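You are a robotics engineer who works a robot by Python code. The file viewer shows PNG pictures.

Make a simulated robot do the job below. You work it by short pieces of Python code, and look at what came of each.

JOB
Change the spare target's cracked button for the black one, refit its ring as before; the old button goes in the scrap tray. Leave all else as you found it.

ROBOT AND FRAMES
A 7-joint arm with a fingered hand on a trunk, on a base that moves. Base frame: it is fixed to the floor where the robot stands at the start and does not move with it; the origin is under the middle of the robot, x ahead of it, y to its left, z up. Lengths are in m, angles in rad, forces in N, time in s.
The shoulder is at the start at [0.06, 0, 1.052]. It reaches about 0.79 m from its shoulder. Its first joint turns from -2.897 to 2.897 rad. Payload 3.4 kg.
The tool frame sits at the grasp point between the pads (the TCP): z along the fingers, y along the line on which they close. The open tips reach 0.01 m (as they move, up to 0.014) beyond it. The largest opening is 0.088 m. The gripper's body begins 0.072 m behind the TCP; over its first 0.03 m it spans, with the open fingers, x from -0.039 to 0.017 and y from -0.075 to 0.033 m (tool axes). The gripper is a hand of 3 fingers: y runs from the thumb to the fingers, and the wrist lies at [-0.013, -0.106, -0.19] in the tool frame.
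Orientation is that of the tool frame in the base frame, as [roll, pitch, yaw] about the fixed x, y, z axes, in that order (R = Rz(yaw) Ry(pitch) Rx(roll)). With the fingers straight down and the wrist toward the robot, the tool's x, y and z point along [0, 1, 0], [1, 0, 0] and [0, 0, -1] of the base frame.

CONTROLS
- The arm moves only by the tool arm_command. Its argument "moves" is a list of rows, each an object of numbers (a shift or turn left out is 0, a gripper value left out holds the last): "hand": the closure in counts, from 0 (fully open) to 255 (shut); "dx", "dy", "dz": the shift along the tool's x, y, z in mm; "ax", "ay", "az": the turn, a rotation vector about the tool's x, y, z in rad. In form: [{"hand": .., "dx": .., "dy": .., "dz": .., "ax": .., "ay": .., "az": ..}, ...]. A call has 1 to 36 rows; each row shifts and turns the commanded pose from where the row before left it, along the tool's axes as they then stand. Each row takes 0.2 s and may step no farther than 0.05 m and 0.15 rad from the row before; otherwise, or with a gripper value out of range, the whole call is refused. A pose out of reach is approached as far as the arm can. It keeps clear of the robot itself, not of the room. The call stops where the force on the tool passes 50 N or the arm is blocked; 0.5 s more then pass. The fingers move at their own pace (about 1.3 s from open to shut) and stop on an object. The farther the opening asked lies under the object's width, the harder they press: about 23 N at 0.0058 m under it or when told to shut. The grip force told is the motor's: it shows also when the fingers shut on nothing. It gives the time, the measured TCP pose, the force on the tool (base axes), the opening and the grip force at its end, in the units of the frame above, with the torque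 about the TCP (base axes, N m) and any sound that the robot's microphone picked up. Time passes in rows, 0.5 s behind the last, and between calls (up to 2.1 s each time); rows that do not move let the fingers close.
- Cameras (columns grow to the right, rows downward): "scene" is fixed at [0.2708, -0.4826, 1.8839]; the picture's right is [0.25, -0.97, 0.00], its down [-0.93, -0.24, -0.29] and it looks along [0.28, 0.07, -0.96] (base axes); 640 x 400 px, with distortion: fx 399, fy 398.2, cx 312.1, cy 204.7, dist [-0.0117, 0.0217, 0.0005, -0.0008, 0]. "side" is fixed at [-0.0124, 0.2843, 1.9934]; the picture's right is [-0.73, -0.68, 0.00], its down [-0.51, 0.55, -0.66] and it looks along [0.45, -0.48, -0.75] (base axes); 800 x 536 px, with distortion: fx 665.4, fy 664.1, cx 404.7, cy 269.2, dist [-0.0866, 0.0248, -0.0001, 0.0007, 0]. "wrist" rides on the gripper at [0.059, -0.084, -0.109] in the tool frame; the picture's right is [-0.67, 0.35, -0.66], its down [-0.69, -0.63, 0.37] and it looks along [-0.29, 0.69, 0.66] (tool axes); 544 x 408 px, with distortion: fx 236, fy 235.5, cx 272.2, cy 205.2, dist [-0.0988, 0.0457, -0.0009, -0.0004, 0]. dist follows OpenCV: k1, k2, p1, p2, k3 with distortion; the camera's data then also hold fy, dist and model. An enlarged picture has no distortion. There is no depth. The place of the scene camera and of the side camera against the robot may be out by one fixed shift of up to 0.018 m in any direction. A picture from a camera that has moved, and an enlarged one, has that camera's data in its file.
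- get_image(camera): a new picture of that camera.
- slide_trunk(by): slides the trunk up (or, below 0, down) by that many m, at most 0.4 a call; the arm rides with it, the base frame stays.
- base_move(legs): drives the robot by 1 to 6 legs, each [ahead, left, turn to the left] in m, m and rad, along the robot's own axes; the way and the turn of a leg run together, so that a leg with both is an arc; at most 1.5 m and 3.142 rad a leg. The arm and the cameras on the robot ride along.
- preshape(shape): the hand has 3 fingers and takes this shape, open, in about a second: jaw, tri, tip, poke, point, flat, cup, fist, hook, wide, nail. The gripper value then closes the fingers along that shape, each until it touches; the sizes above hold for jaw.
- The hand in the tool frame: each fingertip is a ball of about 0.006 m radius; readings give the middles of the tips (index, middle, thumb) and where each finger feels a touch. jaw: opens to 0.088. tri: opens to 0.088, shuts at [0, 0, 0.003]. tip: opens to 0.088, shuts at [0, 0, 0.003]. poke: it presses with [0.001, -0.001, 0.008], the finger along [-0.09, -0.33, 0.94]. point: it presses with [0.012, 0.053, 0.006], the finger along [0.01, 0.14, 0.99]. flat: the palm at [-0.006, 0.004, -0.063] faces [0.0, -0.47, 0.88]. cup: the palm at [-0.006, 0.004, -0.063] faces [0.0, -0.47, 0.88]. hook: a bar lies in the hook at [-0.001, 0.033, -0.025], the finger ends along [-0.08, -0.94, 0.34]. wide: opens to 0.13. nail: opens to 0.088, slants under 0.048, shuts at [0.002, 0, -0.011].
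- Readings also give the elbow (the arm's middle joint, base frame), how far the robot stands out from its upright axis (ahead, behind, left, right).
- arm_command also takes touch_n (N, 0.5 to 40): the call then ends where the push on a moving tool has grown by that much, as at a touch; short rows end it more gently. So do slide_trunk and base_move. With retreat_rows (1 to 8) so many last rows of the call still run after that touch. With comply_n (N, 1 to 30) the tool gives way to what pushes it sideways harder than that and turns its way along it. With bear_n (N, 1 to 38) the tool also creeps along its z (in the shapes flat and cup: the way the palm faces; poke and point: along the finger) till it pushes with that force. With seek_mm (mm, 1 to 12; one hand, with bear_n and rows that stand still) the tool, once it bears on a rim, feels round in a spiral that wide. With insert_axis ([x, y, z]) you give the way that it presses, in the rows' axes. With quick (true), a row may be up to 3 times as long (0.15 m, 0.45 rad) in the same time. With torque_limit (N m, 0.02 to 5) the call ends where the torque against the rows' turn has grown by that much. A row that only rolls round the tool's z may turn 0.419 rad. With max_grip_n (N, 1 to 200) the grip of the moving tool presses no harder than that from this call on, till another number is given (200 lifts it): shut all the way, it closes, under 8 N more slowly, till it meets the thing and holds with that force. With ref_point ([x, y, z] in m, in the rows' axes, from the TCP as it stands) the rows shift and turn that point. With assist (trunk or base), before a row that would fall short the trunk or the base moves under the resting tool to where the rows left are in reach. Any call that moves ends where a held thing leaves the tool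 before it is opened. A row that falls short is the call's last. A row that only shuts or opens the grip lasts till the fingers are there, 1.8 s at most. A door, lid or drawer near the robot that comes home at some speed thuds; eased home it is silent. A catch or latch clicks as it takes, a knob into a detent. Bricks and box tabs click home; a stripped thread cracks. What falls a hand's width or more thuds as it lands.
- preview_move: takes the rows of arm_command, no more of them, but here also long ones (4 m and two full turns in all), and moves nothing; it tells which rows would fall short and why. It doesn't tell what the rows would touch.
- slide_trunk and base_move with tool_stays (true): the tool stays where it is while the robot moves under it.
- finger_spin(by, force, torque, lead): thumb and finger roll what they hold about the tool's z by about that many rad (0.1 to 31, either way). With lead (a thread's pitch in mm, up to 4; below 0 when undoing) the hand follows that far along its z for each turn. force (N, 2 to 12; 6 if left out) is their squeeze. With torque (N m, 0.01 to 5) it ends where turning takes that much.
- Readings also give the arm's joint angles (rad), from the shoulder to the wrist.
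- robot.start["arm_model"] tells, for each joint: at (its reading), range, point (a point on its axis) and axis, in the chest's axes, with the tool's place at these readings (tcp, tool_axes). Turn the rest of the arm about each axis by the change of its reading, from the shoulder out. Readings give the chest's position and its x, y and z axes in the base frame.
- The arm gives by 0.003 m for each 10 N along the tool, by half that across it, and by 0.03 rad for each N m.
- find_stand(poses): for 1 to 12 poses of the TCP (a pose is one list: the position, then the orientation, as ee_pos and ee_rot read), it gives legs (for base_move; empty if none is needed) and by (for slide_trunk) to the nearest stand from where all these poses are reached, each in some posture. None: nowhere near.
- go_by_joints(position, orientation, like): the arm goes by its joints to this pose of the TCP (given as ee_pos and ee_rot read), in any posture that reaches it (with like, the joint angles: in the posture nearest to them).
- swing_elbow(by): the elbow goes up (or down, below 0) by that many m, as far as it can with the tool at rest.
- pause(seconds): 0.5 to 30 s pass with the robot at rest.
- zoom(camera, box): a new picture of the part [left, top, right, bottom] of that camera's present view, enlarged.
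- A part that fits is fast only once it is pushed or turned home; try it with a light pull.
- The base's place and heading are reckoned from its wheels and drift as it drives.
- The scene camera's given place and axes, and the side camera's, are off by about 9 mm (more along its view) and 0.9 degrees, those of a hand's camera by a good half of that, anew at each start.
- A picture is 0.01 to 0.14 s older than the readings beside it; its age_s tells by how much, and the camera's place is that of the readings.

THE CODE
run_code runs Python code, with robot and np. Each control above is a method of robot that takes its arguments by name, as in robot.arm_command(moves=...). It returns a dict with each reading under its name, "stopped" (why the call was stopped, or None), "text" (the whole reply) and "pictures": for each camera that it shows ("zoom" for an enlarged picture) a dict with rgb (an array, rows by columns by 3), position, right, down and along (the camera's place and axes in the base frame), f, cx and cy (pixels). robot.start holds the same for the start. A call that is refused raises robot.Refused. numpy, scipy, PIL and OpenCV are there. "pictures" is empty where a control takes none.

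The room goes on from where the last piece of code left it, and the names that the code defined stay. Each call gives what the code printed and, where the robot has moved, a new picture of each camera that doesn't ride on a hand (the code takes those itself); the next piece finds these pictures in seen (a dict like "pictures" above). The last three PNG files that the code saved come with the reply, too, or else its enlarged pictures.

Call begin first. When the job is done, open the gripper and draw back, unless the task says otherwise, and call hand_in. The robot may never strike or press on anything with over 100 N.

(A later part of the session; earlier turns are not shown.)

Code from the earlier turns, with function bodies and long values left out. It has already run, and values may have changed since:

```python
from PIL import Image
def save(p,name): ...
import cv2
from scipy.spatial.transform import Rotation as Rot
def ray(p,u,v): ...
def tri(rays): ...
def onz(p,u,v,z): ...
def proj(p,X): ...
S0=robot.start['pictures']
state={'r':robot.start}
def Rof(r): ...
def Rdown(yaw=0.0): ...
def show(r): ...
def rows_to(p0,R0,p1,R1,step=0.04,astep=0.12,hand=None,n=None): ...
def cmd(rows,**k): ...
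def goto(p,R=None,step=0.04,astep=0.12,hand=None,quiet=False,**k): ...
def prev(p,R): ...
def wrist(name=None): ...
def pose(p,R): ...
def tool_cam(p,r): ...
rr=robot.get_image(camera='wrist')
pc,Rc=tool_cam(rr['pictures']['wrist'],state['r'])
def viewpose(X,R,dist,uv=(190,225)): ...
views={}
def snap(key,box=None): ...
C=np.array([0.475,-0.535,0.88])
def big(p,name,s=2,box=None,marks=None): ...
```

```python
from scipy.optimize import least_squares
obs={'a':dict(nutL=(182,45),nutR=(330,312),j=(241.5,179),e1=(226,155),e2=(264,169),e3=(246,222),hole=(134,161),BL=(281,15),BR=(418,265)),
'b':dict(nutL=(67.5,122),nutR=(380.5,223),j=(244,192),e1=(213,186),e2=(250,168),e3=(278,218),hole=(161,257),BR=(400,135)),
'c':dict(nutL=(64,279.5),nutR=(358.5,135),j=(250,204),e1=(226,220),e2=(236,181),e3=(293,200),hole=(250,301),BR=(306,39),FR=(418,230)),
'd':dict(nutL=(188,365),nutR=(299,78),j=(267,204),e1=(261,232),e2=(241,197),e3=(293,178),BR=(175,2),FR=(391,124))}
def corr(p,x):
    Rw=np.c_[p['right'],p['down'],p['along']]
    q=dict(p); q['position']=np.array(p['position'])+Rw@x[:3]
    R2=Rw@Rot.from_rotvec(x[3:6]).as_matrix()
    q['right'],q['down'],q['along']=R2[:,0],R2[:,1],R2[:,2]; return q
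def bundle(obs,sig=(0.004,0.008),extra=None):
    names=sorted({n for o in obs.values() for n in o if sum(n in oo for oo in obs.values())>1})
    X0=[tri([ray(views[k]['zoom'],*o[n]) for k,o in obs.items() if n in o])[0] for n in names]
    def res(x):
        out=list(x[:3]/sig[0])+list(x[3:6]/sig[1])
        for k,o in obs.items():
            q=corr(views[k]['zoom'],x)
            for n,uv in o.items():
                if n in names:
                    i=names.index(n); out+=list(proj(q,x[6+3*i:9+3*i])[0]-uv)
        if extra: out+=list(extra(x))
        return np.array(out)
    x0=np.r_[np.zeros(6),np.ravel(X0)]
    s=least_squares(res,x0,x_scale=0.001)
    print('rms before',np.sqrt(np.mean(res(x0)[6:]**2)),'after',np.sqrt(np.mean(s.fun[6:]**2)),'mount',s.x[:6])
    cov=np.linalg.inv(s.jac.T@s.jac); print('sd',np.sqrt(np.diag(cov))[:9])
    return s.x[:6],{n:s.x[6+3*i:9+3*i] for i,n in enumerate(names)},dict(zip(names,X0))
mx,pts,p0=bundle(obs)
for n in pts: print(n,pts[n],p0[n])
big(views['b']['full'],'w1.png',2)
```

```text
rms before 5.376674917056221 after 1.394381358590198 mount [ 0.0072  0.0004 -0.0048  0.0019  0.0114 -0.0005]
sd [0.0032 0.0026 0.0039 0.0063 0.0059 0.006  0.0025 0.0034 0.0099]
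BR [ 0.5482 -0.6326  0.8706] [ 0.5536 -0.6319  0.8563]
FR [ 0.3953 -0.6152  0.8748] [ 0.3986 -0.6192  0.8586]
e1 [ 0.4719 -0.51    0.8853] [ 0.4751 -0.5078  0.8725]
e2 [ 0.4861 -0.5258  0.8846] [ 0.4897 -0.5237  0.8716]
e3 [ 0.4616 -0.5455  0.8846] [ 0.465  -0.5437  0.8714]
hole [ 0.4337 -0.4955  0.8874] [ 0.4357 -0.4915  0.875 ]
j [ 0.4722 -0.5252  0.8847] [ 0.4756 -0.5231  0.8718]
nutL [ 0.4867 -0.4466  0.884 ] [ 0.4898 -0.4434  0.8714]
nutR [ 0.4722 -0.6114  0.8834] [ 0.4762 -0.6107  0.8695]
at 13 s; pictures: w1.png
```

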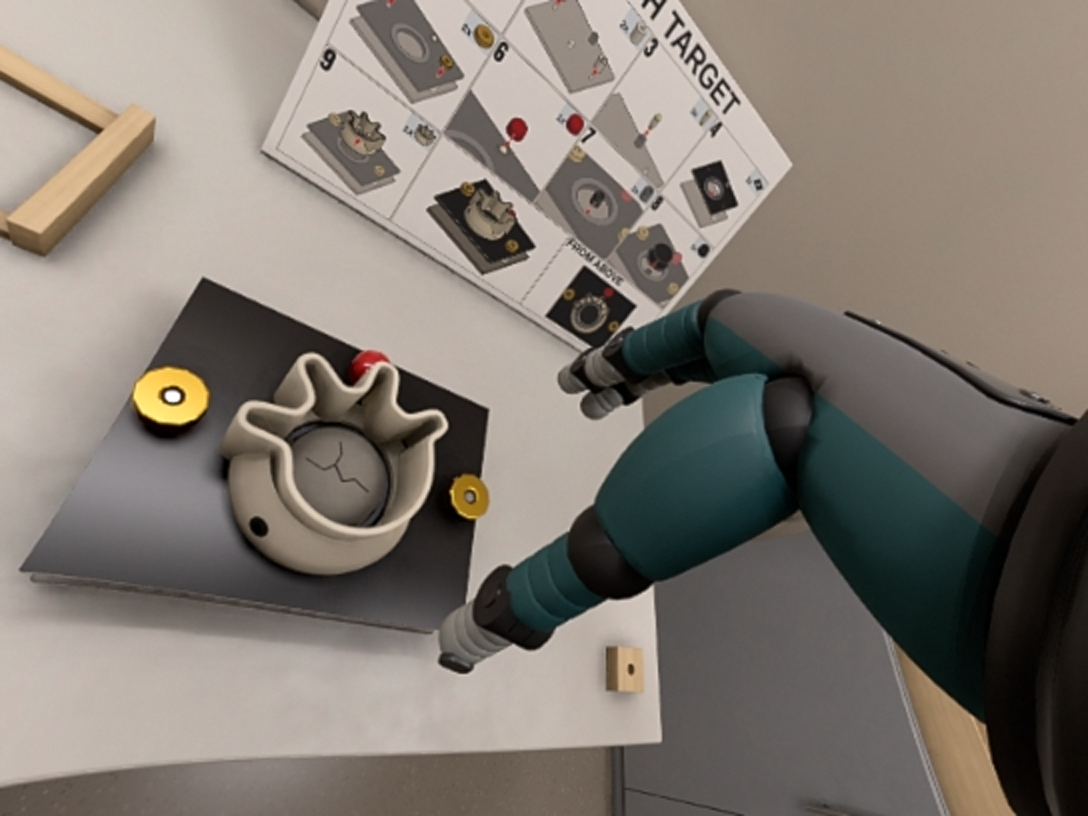

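```python
T={'p':np.array(state['r']['ee_pos']),'R':Rof(state['r'])}
log=[]
def resync():
    T['p']=np.array(state['r']['ee_pos']);T['R']=Rof(state['r'])
def apply_rows(rows):
    for w in rows:
        T['p']=T['p']+T['R']@np.array([w.get('dx',0),w.get('dy',0),w.get('dz',0)])/1000
        T['R']=T['R']@Rot.from_rotvec([w.get('ax',0),w.get('ay',0),w.get('az',0)]).as_matrix()
def dev(r):
    return (np.array(r['ee_pos'])-T['p'])*1000, Rot.from_matrix(Rof(r)@T['R'].T).as_rotvec()
def go(p,R=None,step=0.04,astep=0.12,hand=None,quiet=False,n=None,tail=0,**k):
    if R is None: R=T['R']
    rows=rows_to(T['p'],T['R'],p,R,step,astep,hand,n)+[dict(dx=0.0)]*tail
    for i in range(0,len(rows),36):
        r=cmd(rows[i:i+36],**k); apply_rows(rows[i:i+36])
        if r['stopped'] or 'out of reach' in r['text']: print('!!',r['text']); resync(); break
    d=dev(r); log.append(d)
    if not quiet: show(r); print('   dev',d[0].round(1),d[1].round(3))
    return r
def prev(p,R):
    return robot.preview_move(moves=rows_to(T['p'],T['R'],p,R))['text'].split('\n')[0]
C=np.array([0.478,-0.529,0.885])
dv=np.array([(180-272.2)/236,(235-205.2)/235.5,1]);dv/=np.linalg.norm(dv); dv=Rc@dv
ax=np.cross(dv,[0,0,1.]); ang=np.arcsin(np.linalg.norm(ax)); ax/=np.linalg.norm(ax)
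Rtop=Rot.from_rotvec(ax*ang).as_matrix()
plan=[('e',Rdown(-0.6)@Rtop,0.26),('f',Rdown(-0.6)@Rot.from_rotvec(-ax*0.4).as_matrix(),0.27),('g',Rdown(-0.1),0.22)]
for k,R,d in plan:
    P=viewpose(C,R,d,(180,235)); t=prev(P,R); print(k,P,t)
    if t.startswith('every') and P[2]>0.955:
        r=go(P,R); v=snap(k,[60,140,310,335]); save(v['zoom'],f'v{k}.png'); v['T']=(T['p'].copy(),T['R'].copy())
        print(T['R'].T@(v['full']['position']-T['p']))
```

```text
e [ 0.4714 -0.5798  1.0049] every row is in reach
pos [ 0.4709 -0.581   1.0041] rot [-2.677 -0.097  0.945] F [1.0, 0.0, 0.4] T [0.04, -0.02, 0.01] w 0.0877 ff 0.0 stop None
   dev [-0.5 -1.2 -0.8] [-0.003  0.006 -0.001]
[ 0.059  -0.0823 -0.1099]
f [ 0.3961 -0.4979  0.9938] every row is in reach
pos [ 0.3946 -0.4993  0.9929] rot [2.751 0.089 0.952] F [0.3, -0.1, -0.1] T [-0.02, 0.01, -0.01] w 0.0875 ff 0.1 stop None
   dev [-1.5 -1.4 -0.9] [-0.001  0.001 -0.001]
[ 0.0586 -0.0833 -0.1096]
g [ 0.4588 -0.5639  0.9711] every row is in reach
pos [ 0.4584 -0.5661  0.9708] rot [-3.136 -0.002  1.471] F [-0.7, 0.6, 0.7] T [-0.04, -0.03, 0.0] w 0.0875 ff 0.0 stop None
   dev [-0.4 -2.2 -0.3] [0.003 0.005 0.   ]
[ 0.057  -0.0818 -0.1092]
at 20 s; pictures: scene, side, ve.png, vf.png, vg.png
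```

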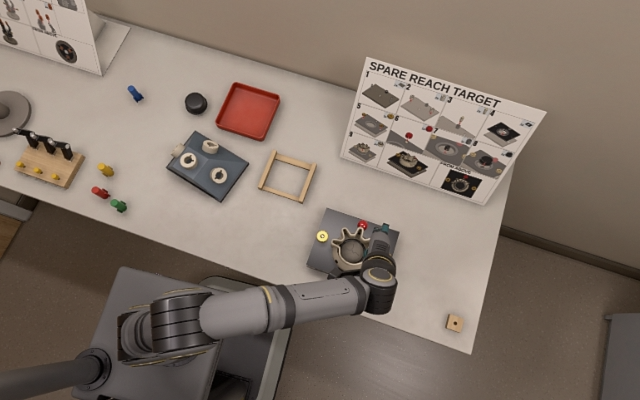

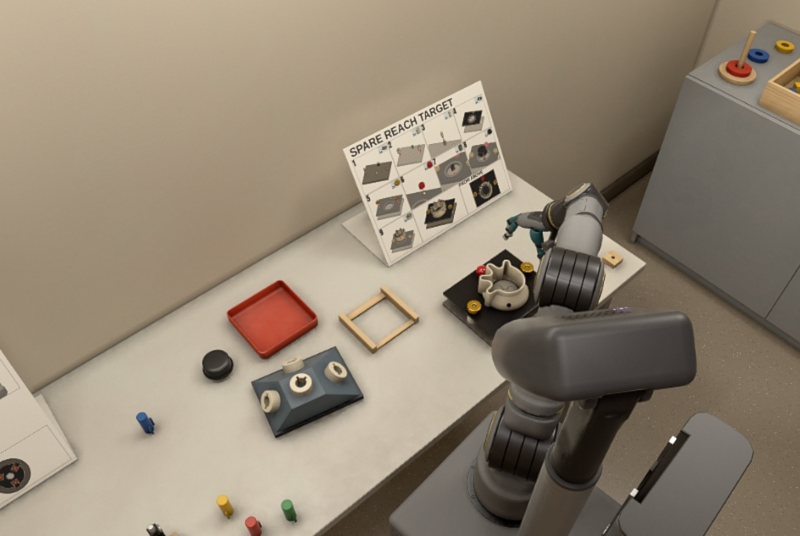

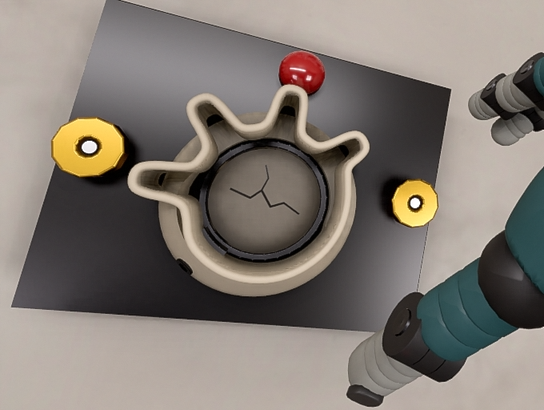

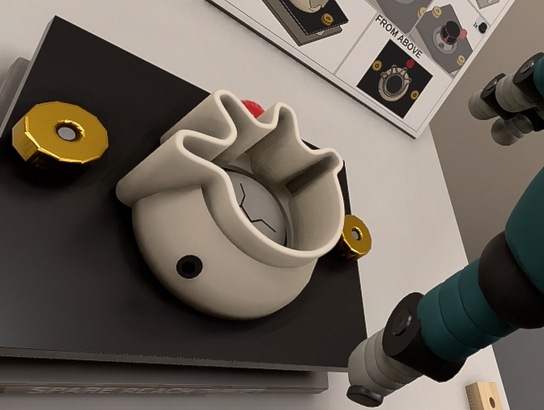

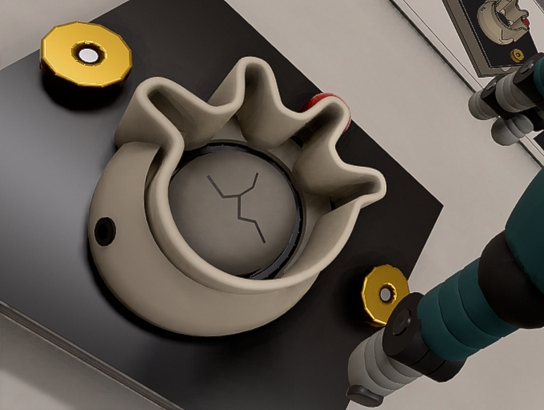

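```python
obs['e']=dict(nutL=(89,147),nutR=(415,203),j=(262,190),e1=(230,189),e2=(267,166),e3=(299,213),BR=(451,88),FL=(11,307))
obs['f']=dict(nutL=(66.5,133),nutR=(356,235),hole=(189,266),BL=(55,15),e3=(275,231))
obs['g']=dict(nutL=(89.5,56),nutR=(386,295),j=(239,196),e1=(208,176),e2=(257,173),e3=(264,242),hole=(105,231),BR=(443,205))
# toe tips (middle of the rim at the tip)
obs['a'].update(t1=(209,68),t2=(288,78),t3=(347,131),t4=(357,205))
obs['b'].update(t1=(144,136),t2=(215,82),t3=(296,91),t4=(353,146))
obs['e'].update(t1=(132,178),t2=(198,99),t3=(291,89),t4=(364,139))
obs['g'].update(t1=(145,85),t2=(252,61),t3=(338,101),t4=(381,184))
obs['c'].update(t1=(165,244),t2=(159,148),t3=(228,92),t4=(308,100))
mx,pts,p0=bundle(obs,sig=(0.004,0.006))
for n in pts: print(n,pts[n],p0[n])
for k in obs:
    q=corr(views[k]['zoom'],mx)
    print(k,np.mean([proj(q,pts[n])[0]-uv for n,uv in obs[k].items() if n in pts],axis=0))
```

```text
rms before 4.888764302780281 after 1.420774800387325 mount [ 0.001   0.0044 -0.0042 -0.0083  0.0057  0.0048]
sd [0.0012 0.0007 0.0024 0.0032 0.0026 0.004  0.0015 0.0011 0.0012]
BL [ 0.5713 -0.4345  0.8484] [ 0.5673 -0.431   0.8565]
BR [ 0.5515 -0.6391  0.8478] [ 0.5544 -0.6324  0.8546]
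FR [ 0.3898 -0.6192  0.852 ] [ 0.3986 -0.6192  0.8586]
e1 [ 0.4718 -0.5091  0.8643] [ 0.4756 -0.5077  0.8711]
e2 [ 0.4865 -0.5259  0.8635] [ 0.49   -0.5238  0.8702]
e3 [ 0.4606 -0.5463  0.8638] [ 0.4655 -0.5438  0.869 ]
hole [ 0.4313 -0.4933  0.8685] [ 0.4355 -0.4913  0.8741]
j [ 0.4721 -0.5252  0.8636] [ 0.4761 -0.5232  0.8702]
nutL [ 0.4879 -0.4425  0.8632] [ 0.4906 -0.4427  0.8686]
nutR [ 0.4711 -0.6156  0.8629] [ 0.4765 -0.6109  0.8681]
t1 [ 0.4756 -0.4703  0.8949] [ 0.4791 -0.4692  0.8992]
t2 [ 0.5141 -0.4917  0.895 ] [ 0.5167 -0.4894  0.8993]
t3 [ 0.5251 -0.5333  0.8975] [ 0.528  -0.5299  0.9013]
t4 [ 0.5039 -0.5735  0.8944] [ 0.5079 -0.5692  0.898 ]
a [-0.1428 -0.9748]
b [2.6071 1.9559]
c [-0.2413  1.0841]
d [-0.9373 -1.3936]
e [-1.1488 -0.7322]
f [-1.1762  0.0777]
g [ 0.0549 -0.4132]
at 20 s; pictures: none, as the robot has not moved
```

```python
def bundle2(obs,sig=(0.003,0.005),sv=(0.0007,0.002),zfix=None):
    names=sorted({n for o in obs.values() for n in o if sum(n in oo for oo in obs.values())>1})
    X0=[tri([ray(views[k]['zoom'],*o[n]) for k,o in obs.items() if n in o])[0] for n in names]
    ks=list(obs); N=len(names)
    def res(x):
        out=list(x[:3]/sig[0])+list(x[3:6]/sig[1])
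        for j,k in enumerate(ks):
            dx=x[6+3*N+6*j:12+3*N+6*j]; out+=list(dx[:3]/sv[0])+list(dx[3:]/sv[1])
            q=corr(views[k]['zoom'],x[:6]+dx)
            ns=[n for n in obs[k] if n in names]
            P=np.array([x[6+3*names.index(n):9+3*names.index(n)] for n in ns])
            w=np.array([2.0 if n[0]=='t' else 0.7 for n in ns])[:,None]
            out+=list(((proj(q,P)-np.array([obs[k][n] for n in ns]))/w).ravel())
        if zfix:
            for n,(z,s) in zfix.items(): out.append((x[8+3*names.index(n)]-z)/s)
        return np.array(out)
    x0=np.r_[np.zeros(6),np.ravel(X0),np.zeros(6*len(ks))]
    s=least_squares(res,x0,x_scale=0.001)
    cov=np.linalg.inv(s.jac.T@s.jac); sd=np.sqrt(np.diag(cov))
    print('rms',np.sqrt(np.mean(s.fun**2)),'mount',s.x[:6],'sd',sd[:6],'pt sd',sd[6+3*names.index('j'):9+3*names.index('j')] if 'j' in names else '')
    for j,k in enumerate(ks): views[k]['dx']=s.x[6+3*N+6*j:12+3*N+6*j]
    return s.x[:6],{n:s.x[6+3*i:9+3*i] for i,n in enumerate(names)}
mx,pts=bundle2(obs)
for n in pts: print(n,pts[n])
for k in obs: print(k,views[k]['dx'])
def ortho(p,c,z,half=0.08,px=800,grid=0.01,name=None):
    s=2*half/px
    u,v=np.meshgrid(np.arange(px),np.arange(px))
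    X=np.c_[(c[0]+half-(v.ravel()+.5)*s),(c[1]+half-(u.ravel()+.5)*s),np.full(px*px,z)]
    Y=X-np.array(p['position']); cc=np.c_[Y@p['right'],Y@p['down'],Y@p['along']]
    x=cc[:,0]/cc[:,2];y=cc[:,1]/cc[:,2]
    if p.get('dist') is not None:
        k1,k2,p1,p2,k3=p['dist'];r2=x*x+y*y;f=1+k1*r2+k2*r2*r2
        x,y=x*f+2*p1*x*y+p2*(r2+2*x*x),y*f+p1*(r2+2*y*y)+2*p2*x*y
    mu=(x*p['f']+p['cx']).reshape(px,px).astype(np.float32);mv=(y*p.get('fy',p['f'])+p['cy']).reshape(px,px).astype(np.float32)
    im=cv2.remap(p['rgb'],mu,mv,cv2.INTER_CUBIC)
    if grid:
        ov=im.copy()
        for g in np.arange(-int(half/grid),int(half/grid)+1):
            t=int(round(px/2+g*grid/s)); col=(255,0,0) if g==0 else (0,255,255)
            cv2.line(ov,(t,0),(t,px),col,1);cv2.line(ov,(0,t),(px,t),col,1)
        im=cv2.addWeighted(im,0.7,ov,0.3,0)
    if name: Image.fromarray(im).save(name)
    return im
def cv(k,which='zoom'): return corr(views[k][which],mx+views[k].get('dx',0))
CT=(pts['nutL']+pts['nutR'])/2; print(CT)
ztop=np.mean([pts[t][2] for t in ['t1','t2','t3','t4']])
ortho(cv('e'),CT,ztop,name='o1.png'); ortho(cv('e'),CT,pts['j'][2]-0.002,name='o2.png');
```

```text
rms 0.584169465218001 mount [ 0.0002  0.0038 -0.0017 -0.0065  0.004  -0.0019] sd [0.0014 0.001  0.0025 0.0036 0.0035 0.0037] pt sd [0.0006 0.0005 0.0016]
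BL [ 0.5702 -0.4341  0.8484]
BR [ 0.5521 -0.6375  0.8483]
FR [ 0.3895 -0.6233  0.8469]
e1 [ 0.4721 -0.5093  0.8652]
e2 [ 0.4868 -0.5258  0.8642]
e3 [ 0.4614 -0.5461  0.8642]
hole [ 0.4318 -0.4938  0.8689]
j [ 0.4725 -0.5252  0.8644]
nutL [ 0.4877 -0.4432  0.8634]
nutR [ 0.4723 -0.6146  0.8633]
t1 [ 0.4753 -0.4708  0.896 ]
t2 [ 0.5135 -0.4916  0.8959]
t3 [ 0.5245 -0.5326  0.8985]
t4 [ 0.5038 -0.5723  0.8957]
a [-0.0001 -0.0004  0.0006  0.0009  0.0005 -0.0002]
b [ 0.0008  0.0006  0.     -0.0016  0.0029 -0.0005]
c [-0.0001  0.0004 -0.     -0.0007 -0.0001  0.0001]
d [-0.0005 -0.0003  0.0001  0.001  -0.0012 -0.0011]
e [-0.0003 -0.0001 -0.0002 -0.0003 -0.0004  0.0002]
f [-0.0001  0.     -0.0002 -0.0005 -0.0011  0.0009]
g [ 0.0003 -0.0001 -0.0003  0.      0.      0.0003]
[ 0.48   -0.5289  0.8633]
at 20 s; pictures: o1.png, o2.png
```

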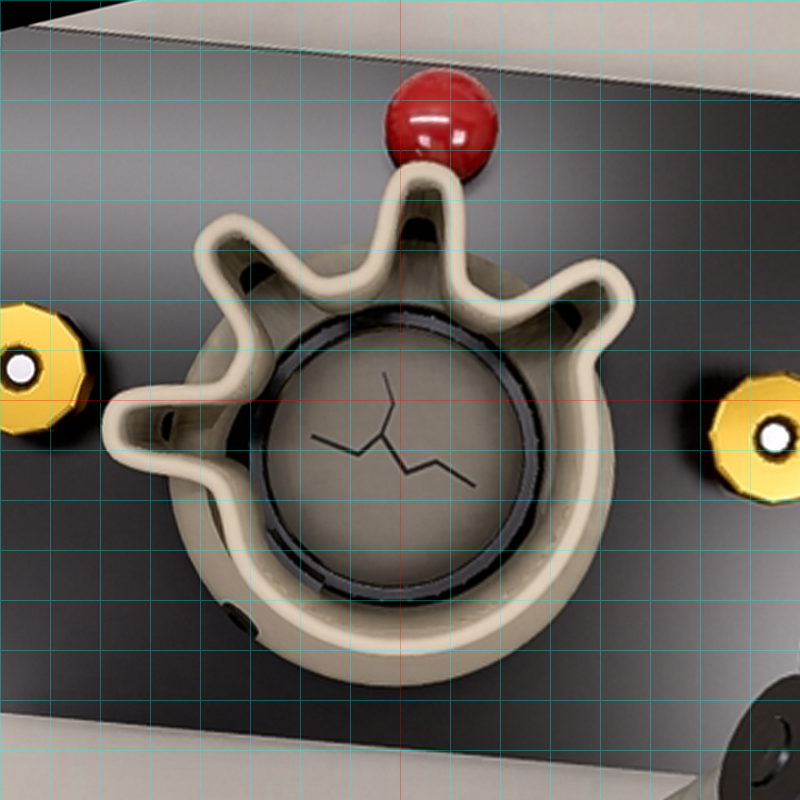

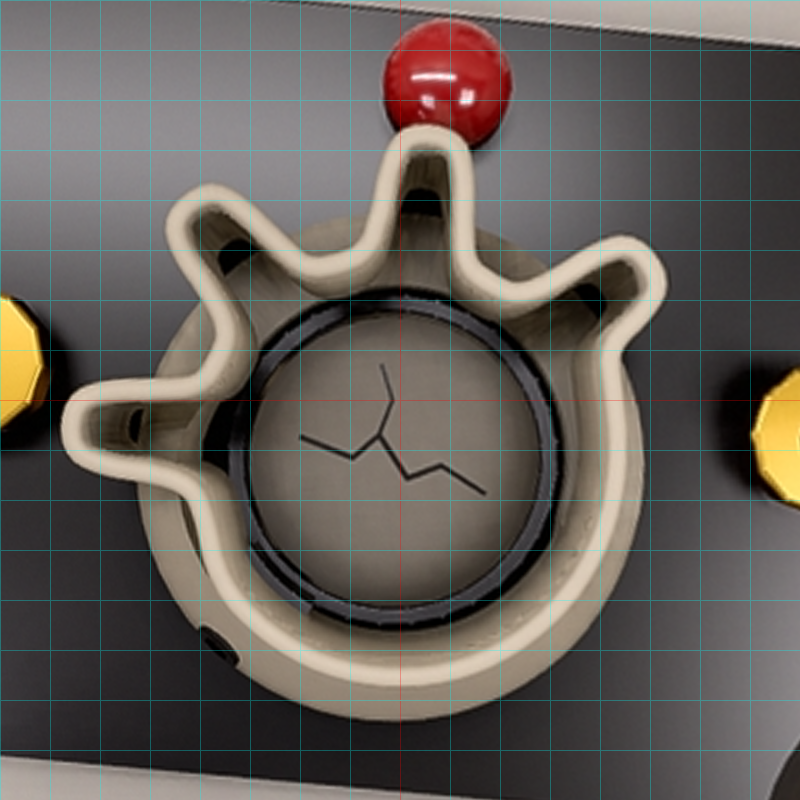

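```python
r=go([0.50,-0.60,1.0],Rdown(-0.1))
p=wrist('w1.png')
print(tri([ray(S0['scene'],340,157),ray(S0['side'],388,266)]),tri([ray(S0['scene'],485,206),ray(S0['side'],513,191)]),tri([ray(S0['scene'],366,57),ray(S0['side'],344,148)]),tri([ray(S0['scene'],546,111),ray(S0['side'],481,81)]))
```

```text
pos [ 0.5    -0.6023  0.9989] rot [-3.136 -0.001  1.469] F [0.7, 0.2, 0.2] T [0.0, 0.01, 0.03] w 0.0875 ff 0.1 stop None
   dev [ 0.  -2.3 -1.1] [ 0.002  0.005 -0.002]
(array([ 0.7356, -0.4456,  0.8247]), [0.00958281320139568, 0.009582813201395304]) (array([ 0.6958, -0.8773,  0.805 ]), [0.014257517587720574, 0.014257517587720727]) (array([ 0.8703, -0.456 ,  1.0996]), [0.011119015903624933, 0.011119015903624426]) (array([ 0.8334, -0.8755,  1.0893]), [0.016289156959053072, 0.016289156959052854])
at 21 s; pictures: scene, side, w1.png
```

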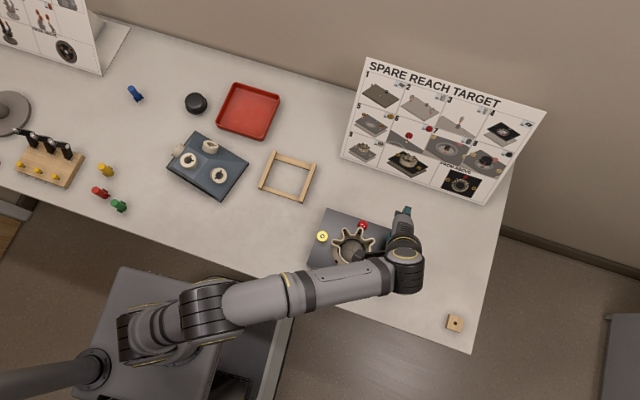

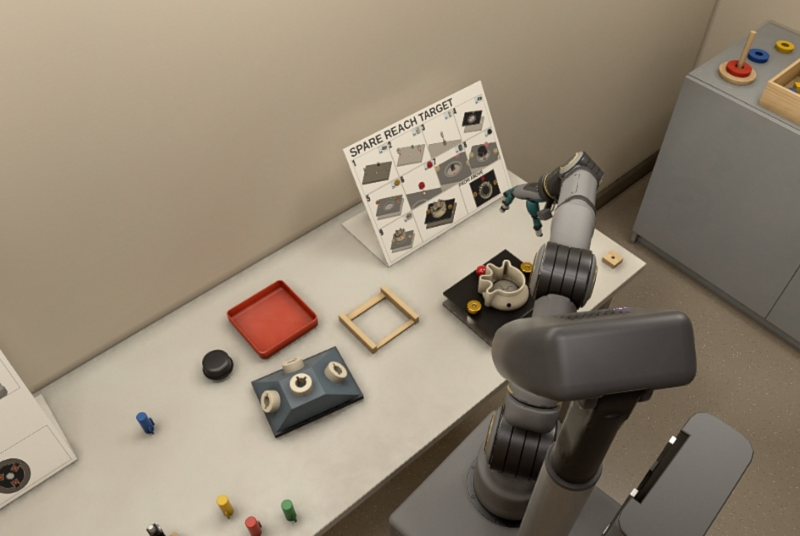

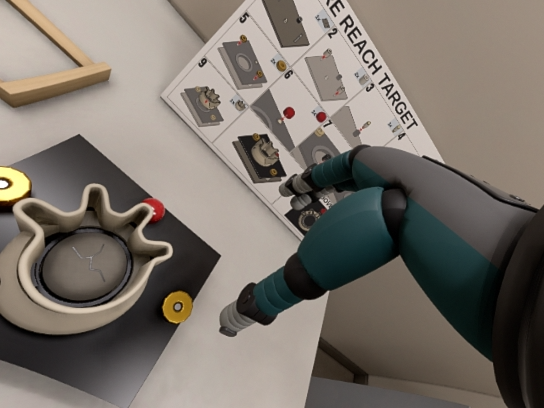

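```python
r=robot.zoom(camera='wrist',box=[165,60,265,135]); save(r['pictures']['zoom'],'z1.png')
r=robot.zoom(camera='wrist',box=[220,100,340,190]); save(r['pictures']['zoom'],'z2.png')
r=robot.zoom(camera='wrist',box=[10,205,160,318]); save(r['pictures']['zoom'],'z3.png')
```

```text
at 21 s; pictures: z1.png, z2.png, z3.png
```

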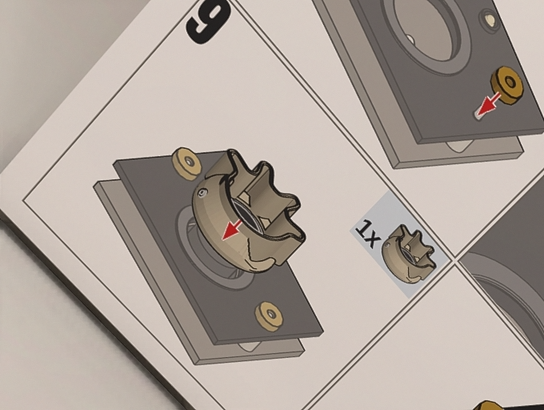

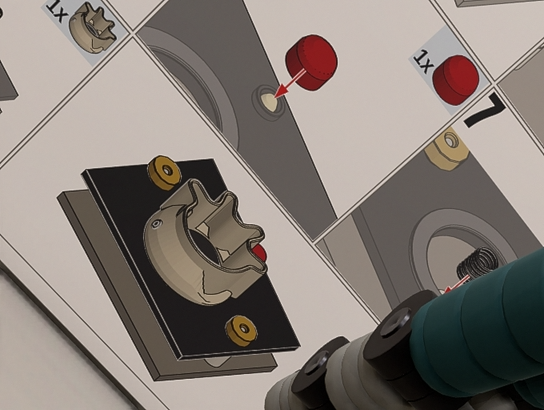

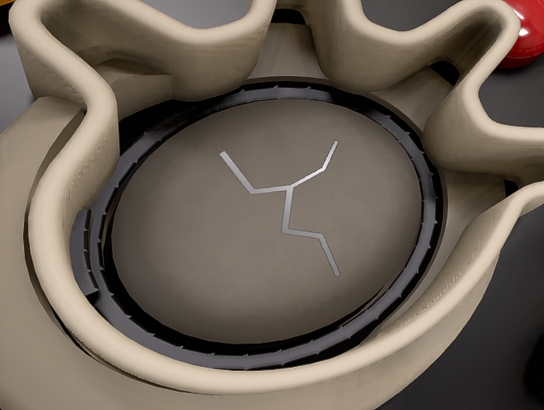

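```python
Bc=np.array([0.785,0.005,0.84])
plan=[('h',Rdown(0.3),0.27),('i',Rdown(0.8),0.25),('k',Rdown(-0.3),0.25)]
r=go([0.52,-0.35,1.03],Rdown(0.0))
for k,R,d in plan:
    P=viewpose(Bc,R,d,(190,235)); t=prev(P,R); print(k,P,t)
    if t.startswith('every') and P[2]>0.93:
        r=go(P,R); v=snap(k,[120,180,270,293]); save(v['zoom'],f'v{k}.png'); v['T']=(T['p'].copy(),T['R'].copy())
```

```text
pos [ 0.5203 -0.3504  1.0301] rot [-3.139  0.003  1.568] F [0.2, 0.4, -0.2] T [0.0, 0.0, 0.01] w 0.0875 ff 0.1 stop None
   dev [ 0.3 -0.4  0.1] [-0.003  0.003 -0.003]
h [ 0.7508 -0.0307  0.9669] every row is in reach
pos [ 0.7519 -0.0314  0.9649] rot [-3.141 -0.001  1.865] F [0.0, -0.5, 0.4] T [-0.02, -0.01, 0.01] w 0.0875 ff 0.0 stop None
   dev [ 1.1 -0.7 -2. ] [ 0.001  0.001 -0.006]
i [ 0.7804 -0.0379  0.9494] every row is in reach
pos [ 0.7809 -0.0406  0.9471] rot [-3.138 -0.008  2.373] F [0.1, 0.7, 0.2] T [0.04, -0.01, -0.01] w 0.0875 ff 0.2 stop None
   dev [ 0.5 -2.7 -2.3] [0.003 0.008 0.002]
k [ 0.7447 -0.0104  0.9494] every row is in reach
pos [ 0.7448 -0.0137  0.9491] rot [-3.135  0.003  1.266] F [-0.3, -0.2, -0.2] T [0.0, -0.03, -0.03] w 0.0875 ff 0.1 stop None
   dev [ 0.1 -3.3 -0.3] [-0.001  0.007 -0.005]
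at 30 s; pictures: scene, side, vh.png, vi.png, vk.png
```

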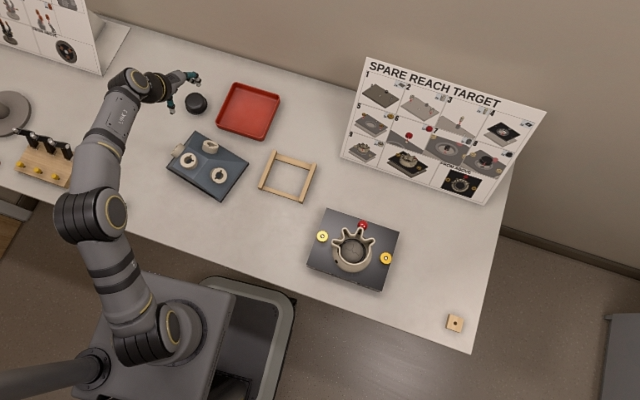

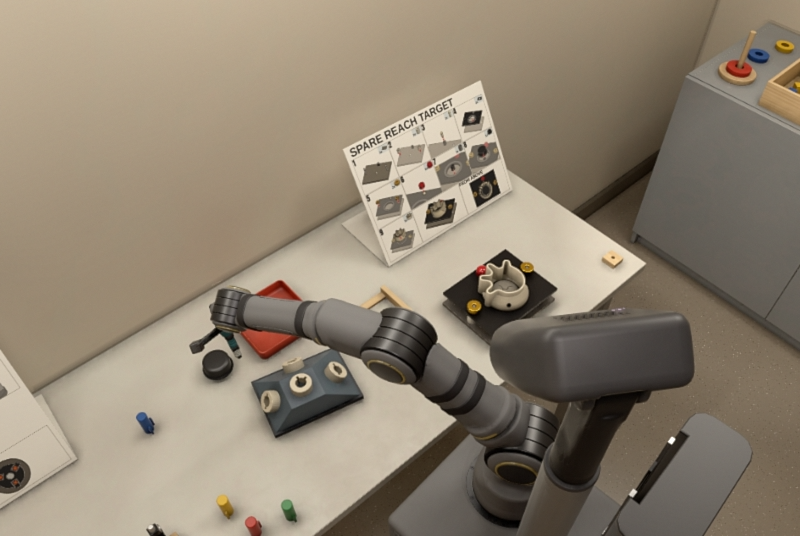

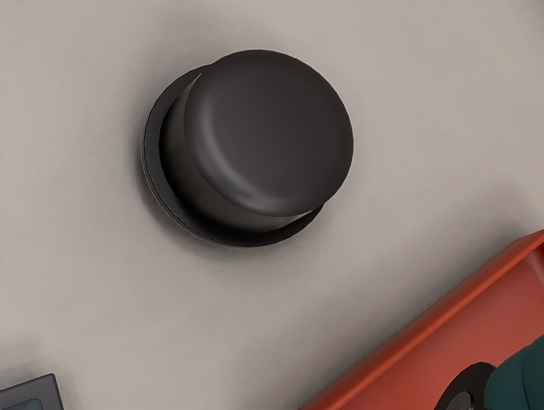

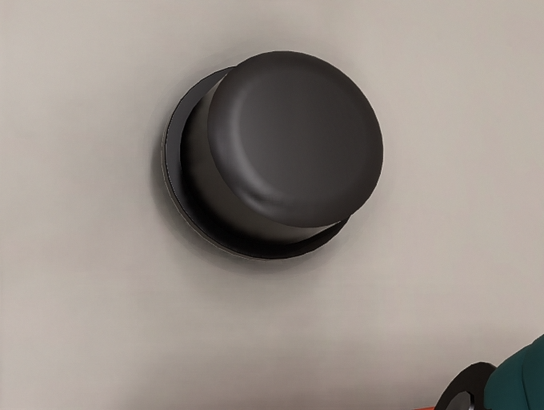

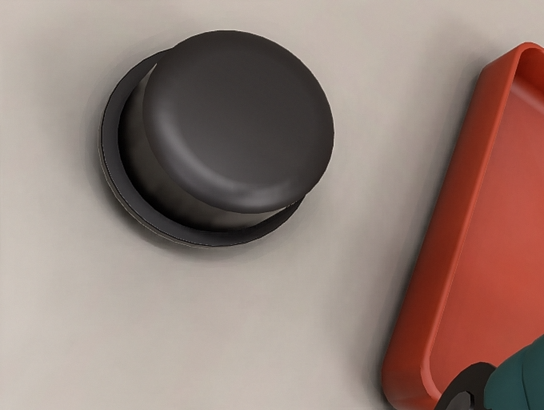

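```python
r=go([0.70,-0.08,1.0],Rdown(-0.3))
print(prev([0.47,-0.30,0.83],Rdown(-0.6)))
r=go([0.48,-0.30,0.98],Rdown(-0.6))
v=snap('m'); save(v['full'],'w1.png')
r=go([0.48,-0.30,0.86],Rdown(-0.6),hand=255)
r=cmd([dict(dz=4.0)]*16,touch_n=2.5); print(r['text']); resync()
```

```text
pos [ 0.7008 -0.0834  0.9986] rot [-3.135  0.001  1.268] F [-0.4, 0.1, 0.5] T [0.01, -0.01, 0.0] w 0.0875 ff 0.1 stop None
   dev [ 0.8 -3.4 -1.4] [ 0.001  0.007 -0.003]
would fall short: row 9, 10 (row 9: joint 4 at its end (1 is at the shoulder); short by 0.013 m and 0.017 rad; the last pose is in reach with the trunk moved by -0.15 m; with assist the robot looks for a place from which the rows are in reach)
pos [ 0.48   -0.3022  0.9809] rot [-3.137  0.002  0.968] F [-0.5, -0.3, 0.6] T [0.02, 0.03, 0.04] w 0.0875 ff 0.0 stop None
   dev [ 0.  -2.2  0.9] [ 0.001  0.005 -0.003]
!! clock: 35.2
ee_pos: [0.4807, -0.3028, 0.9202]
ee_rot: [-3.134, 0.002, 0.969]
force: [-0.2, 0.0, -0.1]
torque: [0.02, -0.01, -0.02]
grip_width: 0.058
finger_force: 0.0
shape: jaw
fingertips: [[0.0049, 0.0347, 0.0032], [-0.0091, 0.0352, 0.0034], [0.0004, -0.0346, 0.002]]
joint angles: [-0.012, -0.187, -0.386, 2.562, -1.021, 0.232, 1.157]
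elbow: [0.163, -0.1822, 1.3119]
out of reach, approached as far as the arm can: row 3 (row 3: joint 4 at its end (1 is at the shoulder); short by 0.031 m and 0.0 rad)
joints allow a turn about the tool's z of: [3.665, 0.0]
trunk travel left (down, up): [-0.525, 0.065]
robot x, y, heading: [0.1217, -0.1685, 0.001]
stands out: [0.411, 0.261, 0.263, 0.263]
chest position: [0.1182, -0.1677, 1.0529]
chest axes: [[1.0, 0.0003, 0.0006], [-0.0003, 1.0, -0.0004], [-0.0006, 0.0004, 1.0]]
pos [ 0.4807 -0.3028  0.9202] rot [-3.134  0.002  0.969] F [-0.2, 0.0, -0.1] T [0.02, -0.01, -0.02] w 0.058 ff 0.0 stop None
   dev [0. 0. 0.] [0. 0. 0.]
clock: 36.9
ee_pos: [0.4835, -0.3039, 0.9085]
ee_rot: [-3.129, 0.009, 0.968]
force: [0.5, -0.1, -0.4]
torque: [-0.01, -0.02, 0.02]
grip_width: 0.0086
finger_force: 0.0
shape: jaw
fingertips: [[0.005, 0.008, 0.0046], [-0.0086, 0.0096, 0.0033], [-0.0003, -0.0143, 0.0031]]
joint angles: [0.037, -0.131, -0.342, 2.559, -1.133, 0.195, 1.279]
elbow: [0.1771, -0.179, 1.3147]
out of reach, approached as far as the arm can: row 4 (row 4: joint 4 at its end (1 is at the shoulder); short by 0.005 m and 0.0 rad)
joints allow a turn about the tool's z of: [3.665, 0.0]
trunk travel left (down, up): [-0.525, 0.065]
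robot x, y, heading: [0.1217, -0.1685, 0.001]
stands out: [0.401, 0.261, 0.263, 0.263]
chest position: [0.1182, -0.1677, 1.0529]
chest axes: [[1.0, 0.0003, 0.0006], [-0.0003, 1.0, -0.0004], [-0.0006, 0.0004, 1.0]]
at 37 s; pictures: scene, side, w1.png
```

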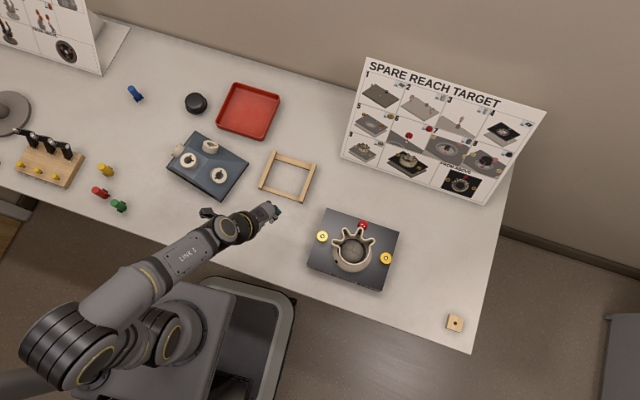

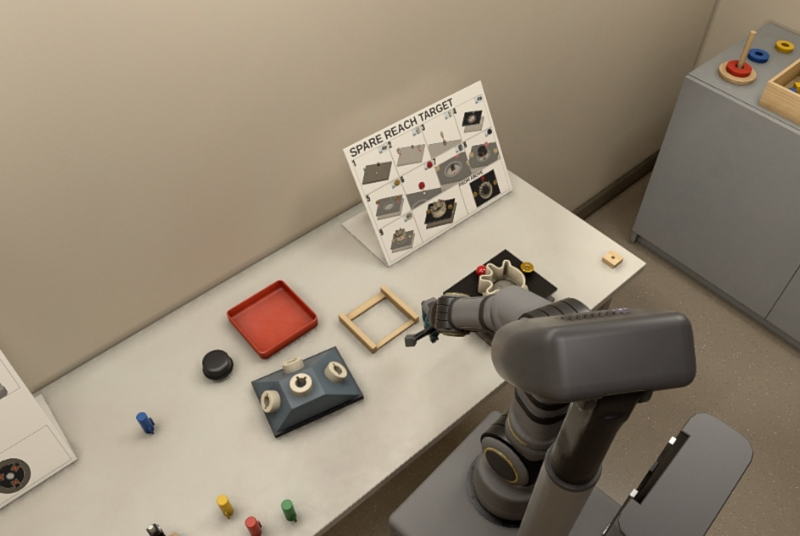

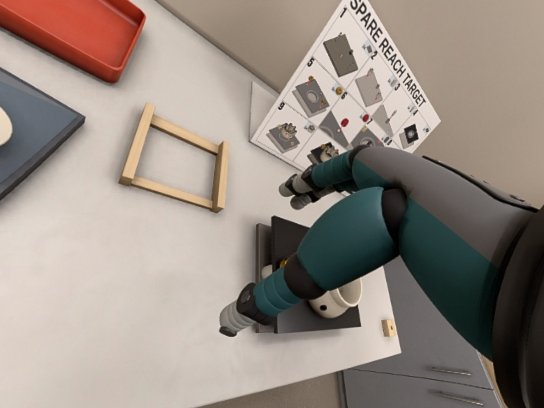

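```python
r=go([0.50,-0.32,0.98],Rdown(-0.6))
YG=-2.15
print(prev([0.48,-0.30,0.97],Rdown(YG)))
r=go([0.48,-0.30,0.97],Rdown(YG))
print(prev([0.48,-0.30,0.82],Rdown(YG)), r['joint angles'])
```

```text
pos [ 0.5006 -0.3192  0.9822] rot [-3.138 -0.009  0.974] F [0.1, 0.1, 0.0] T [0.01, 0.0, 0.02] w 0.0001 ff 23.0 stop None
   dev [0.6 0.8 2.2] [ 0.009 -0.002  0.003]
every row is in reach
pos [ 0.4801 -0.2983  0.9701] rot [-3.135 -0.001 -0.582] F [0.2, 0.5, 0.1] T [0.0, -0.02, -0.01] w 0.0001 ff 23.2 stop None
   dev [0.1 1.7 0.1] [ 0.005 -0.004 -0.003]
every row is in reach [-0.012, 0.147, -0.124, 2.011, -0.559, 1.344, 2.269]
at 42 s; pictures: scene, side
```

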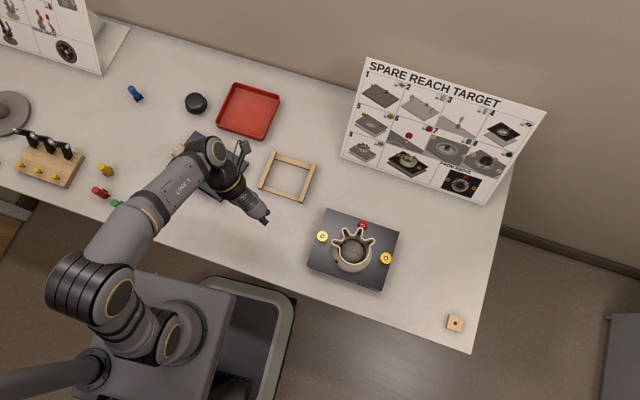

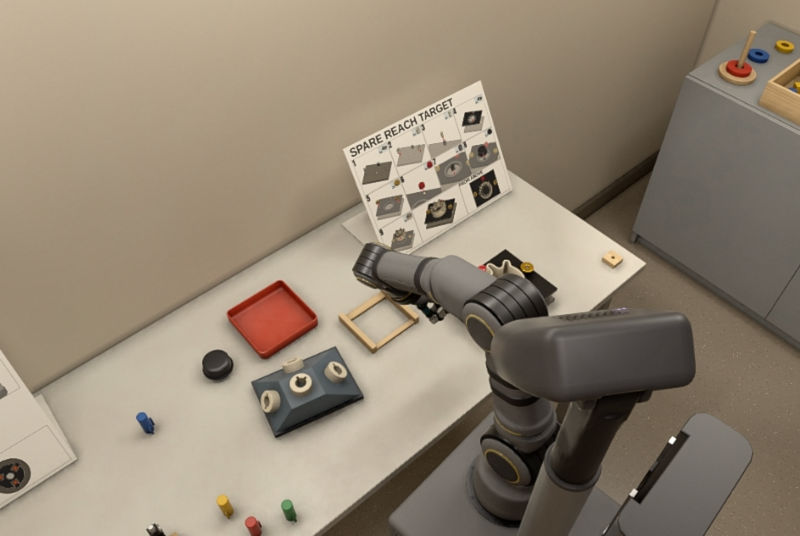

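```python
r=go([0.48,-0.30,0.85],Rdown(YG))
r=cmd([dict(dz=2.0)]*26,touch_n=2.5); print(r['text']); resync()
v=snap('touch'); save(v['full'],'w1.png')
r=go([0.48,-0.30,0.97],Rdown(YG))
r=cmd([dict(hand=0)]); show(r)
```

```text
pos [ 0.4795 -0.2999  0.8507] rot [-3.135  0.001 -0.582] F [-0.3, 0.4, 0.2] T [-0.01, 0.02, -0.02] w 0.0001 ff 23.1 stop None
   dev [-0.5  0.1  0.7] [ 0.006 -0.003 -0.003]
clock: 48.1
ee_pos: [0.4787, -0.2986, 0.8094]
ee_rot: [-3.135, 0.001, -0.582]
force: [0.2, 0.5, 0.9]
torque: [-0.01, 0.02, 0.04]
grip_width: 0.0001
finger_force: 23.1
shape: jaw
fingertips: [[0.0051, -0.0034, 0.0017], [-0.0103, 0.0003, 0.0018], [-0.0014, 0.0005, 0.0005]]
joint angles: [-0.033, 0.565, -0.147, 2.072, -0.614, 0.929, 2.527]
elbow: [0.3441, -0.167, 1.2536]
joints allow a turn about the tool's z of: [2.269, -1.047]
trunk travel left (down, up): [-0.525, 0.065]
robot x, y, heading: [0.1217, -0.1685, 0.001]
stands out: [0.485, 0.261, 0.263, 0.263]
chest position: [0.1186, -0.1677, 1.0528]
chest axes: [[1.0, 0.0003, 0.0002], [-0.0003, 1.0, -0.0004], [-0.0002, 0.0004, 1.0]]
stopped in row 23: the force on the tool changed by as much as was asked; the commanded pose now lies on the row's line, as far along as the tool got
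pos [ 0.4819 -0.3009  0.9695] rot [-3.139  0.001 -0.582] F [-0.4, 0.0, 0.8] T [0.02, 0.0, -0.04] w 0.0001 ff 22.6 stop None
   dev [ 1.9 -0.9 -0.5] [ 0.003 -0.001 -0.003]
pos [ 0.482  -0.3011  0.9693] rot [-3.14   0.001 -0.582] F [-0.2, 0.2, -0.1] T [0.04, 0.0, -0.01] w 0.0804 ff 0.1 stop None
at 55 s; pictures: scene, side, w1.png
```

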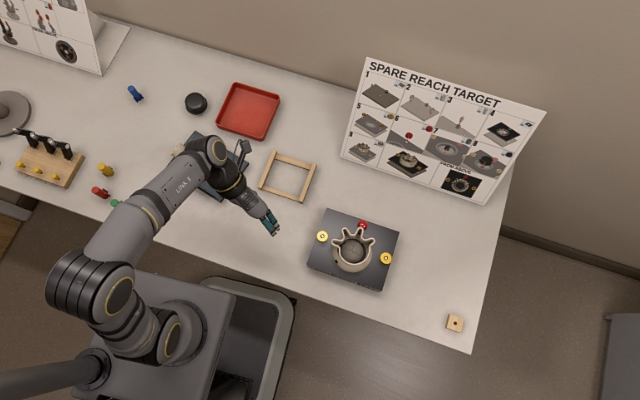

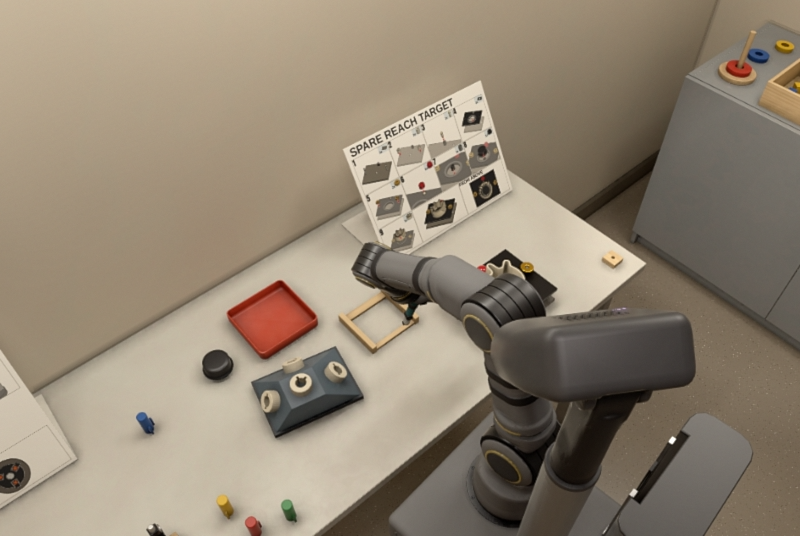

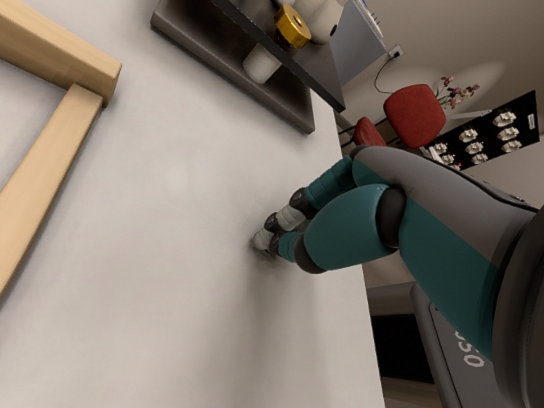

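```python
ZT=0.801
def sil(p,thr=95):
    im=p['rgb'].astype(float); g=im.mean(2); red=(im[...,0]-im[...,1])>30
    m=((g<thr)&~red).astype(np.uint8)
    m=cv2.morphologyEx(m,cv2.MORPH_CLOSE,np.ones((5,5),np.uint8))
    cs,_=cv2.findContours(m,cv2.RETR_EXTERNAL,cv2.CHAIN_APPROX_NONE)
    return max(cs,key=cv2.contourArea)[:,0].astype(float)
th=np.linspace(0,2*np.pi,90,endpoint=False)
def circ(c,r,z): return np.c_[c[0]+r*np.cos(th),c[1]+r*np.sin(th),np.full(len(th),z)]
def btn_hulls(p,x):
    cx,cy,z0,Rf,Rb,h,fr=x
    fl=np.r_[circ((cx,cy),Rf,z0),circ((cx,cy),Rf,z0+0.002)]
    bd=np.vstack([circ((cx,cy),Rb,z0)]+[circ((cx,cy),Rb-fr+fr*np.cos(a),z0+h-fr+fr*np.sin(a)) for a in np.linspace(0,np.pi/2,7)])
    return [cv2.convexHull(proj(p,q).astype(np.float32)) for q in (fl,bd)]
def fitbtn(keys,x0,fix={}):
    S={k:sil(views[k]['zoom'])[::8] for k in keys}
    def res(x):
        out=[]
        for k in keys:
            H=btn_hulls(cv(k),x)
            out+=[max(cv2.pointPolygonTest(h,(float(u),float(v)),True) for h in H)-0.5 for u,v in S[k]]
        out+=[(x[i]-v)/1e-5 for i,v in fix.items()]
        return np.array(out)
    s=least_squares(res,x0,x_scale=0.001,diff_step=None,jac=lambda x:np.array([(res(x+d)-res(x-d))/2e-4 for d in np.eye(len(x))*1e-4]).T,loss='soft_l1')
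    print(s.x,np.sqrt(np.mean(s.fun**2))); return s.x
x0=[0.79,0.008,ZT,0.034,0.029,0.034,0.005]
xb=fitbtn(['h','i','k'],x0,{6:0.005})
xb2=fitbtn(['h','i','k'],x0,{6:0.005,2:ZT})
for k in 'hik': fitbtn([k],xb2,{6:0.005,2:ZT})
im=views['k']['zoom']['rgb'].copy()
cv2.polylines(im,[h.astype(np.int32) for h in btn_hulls(cv('k'),xb2)],True,(0,255,0),1); Image.fromarray(im).save('o1.png')
cb=np.array([0.4684,-0.5275])
mk=lambda p:[(proj(p,circ(cb,0.0406,0.896)),(255,0,0)),(proj(p,circ(cb,0.0406,0.886)),(0,255,0)),(proj(p,circ(cb,0.051,0.853)),(0,0,255))]
big(views['f']['zoom'],'o2.png',2,marks=mk(cv('f')));big(views['a']['zoom'],'o3.png',2,marks=mk(cv('a')));
```

```text
[0.7992 0.0133 0.7977 0.0255 0.0321 0.0338 0.005 ] 2.812353473617372
[0.7984 0.0132 0.801  0.0278 0.0325 0.0308 0.005 ] 3.11060875743301
[ 0.7975  0.013   0.801  -0.0295  0.032   0.0329  0.005 ] 2.464010553456802
[ 0.7979  0.0125  0.801  -0.0308  0.0321  0.033   0.005 ] 2.985000409000854
[0.7976 0.0143 0.801  0.0111 0.0312 0.0341 0.005 ] 2.544283492198045
at 55 s; pictures: o1.png, o2.png, o3.png
```

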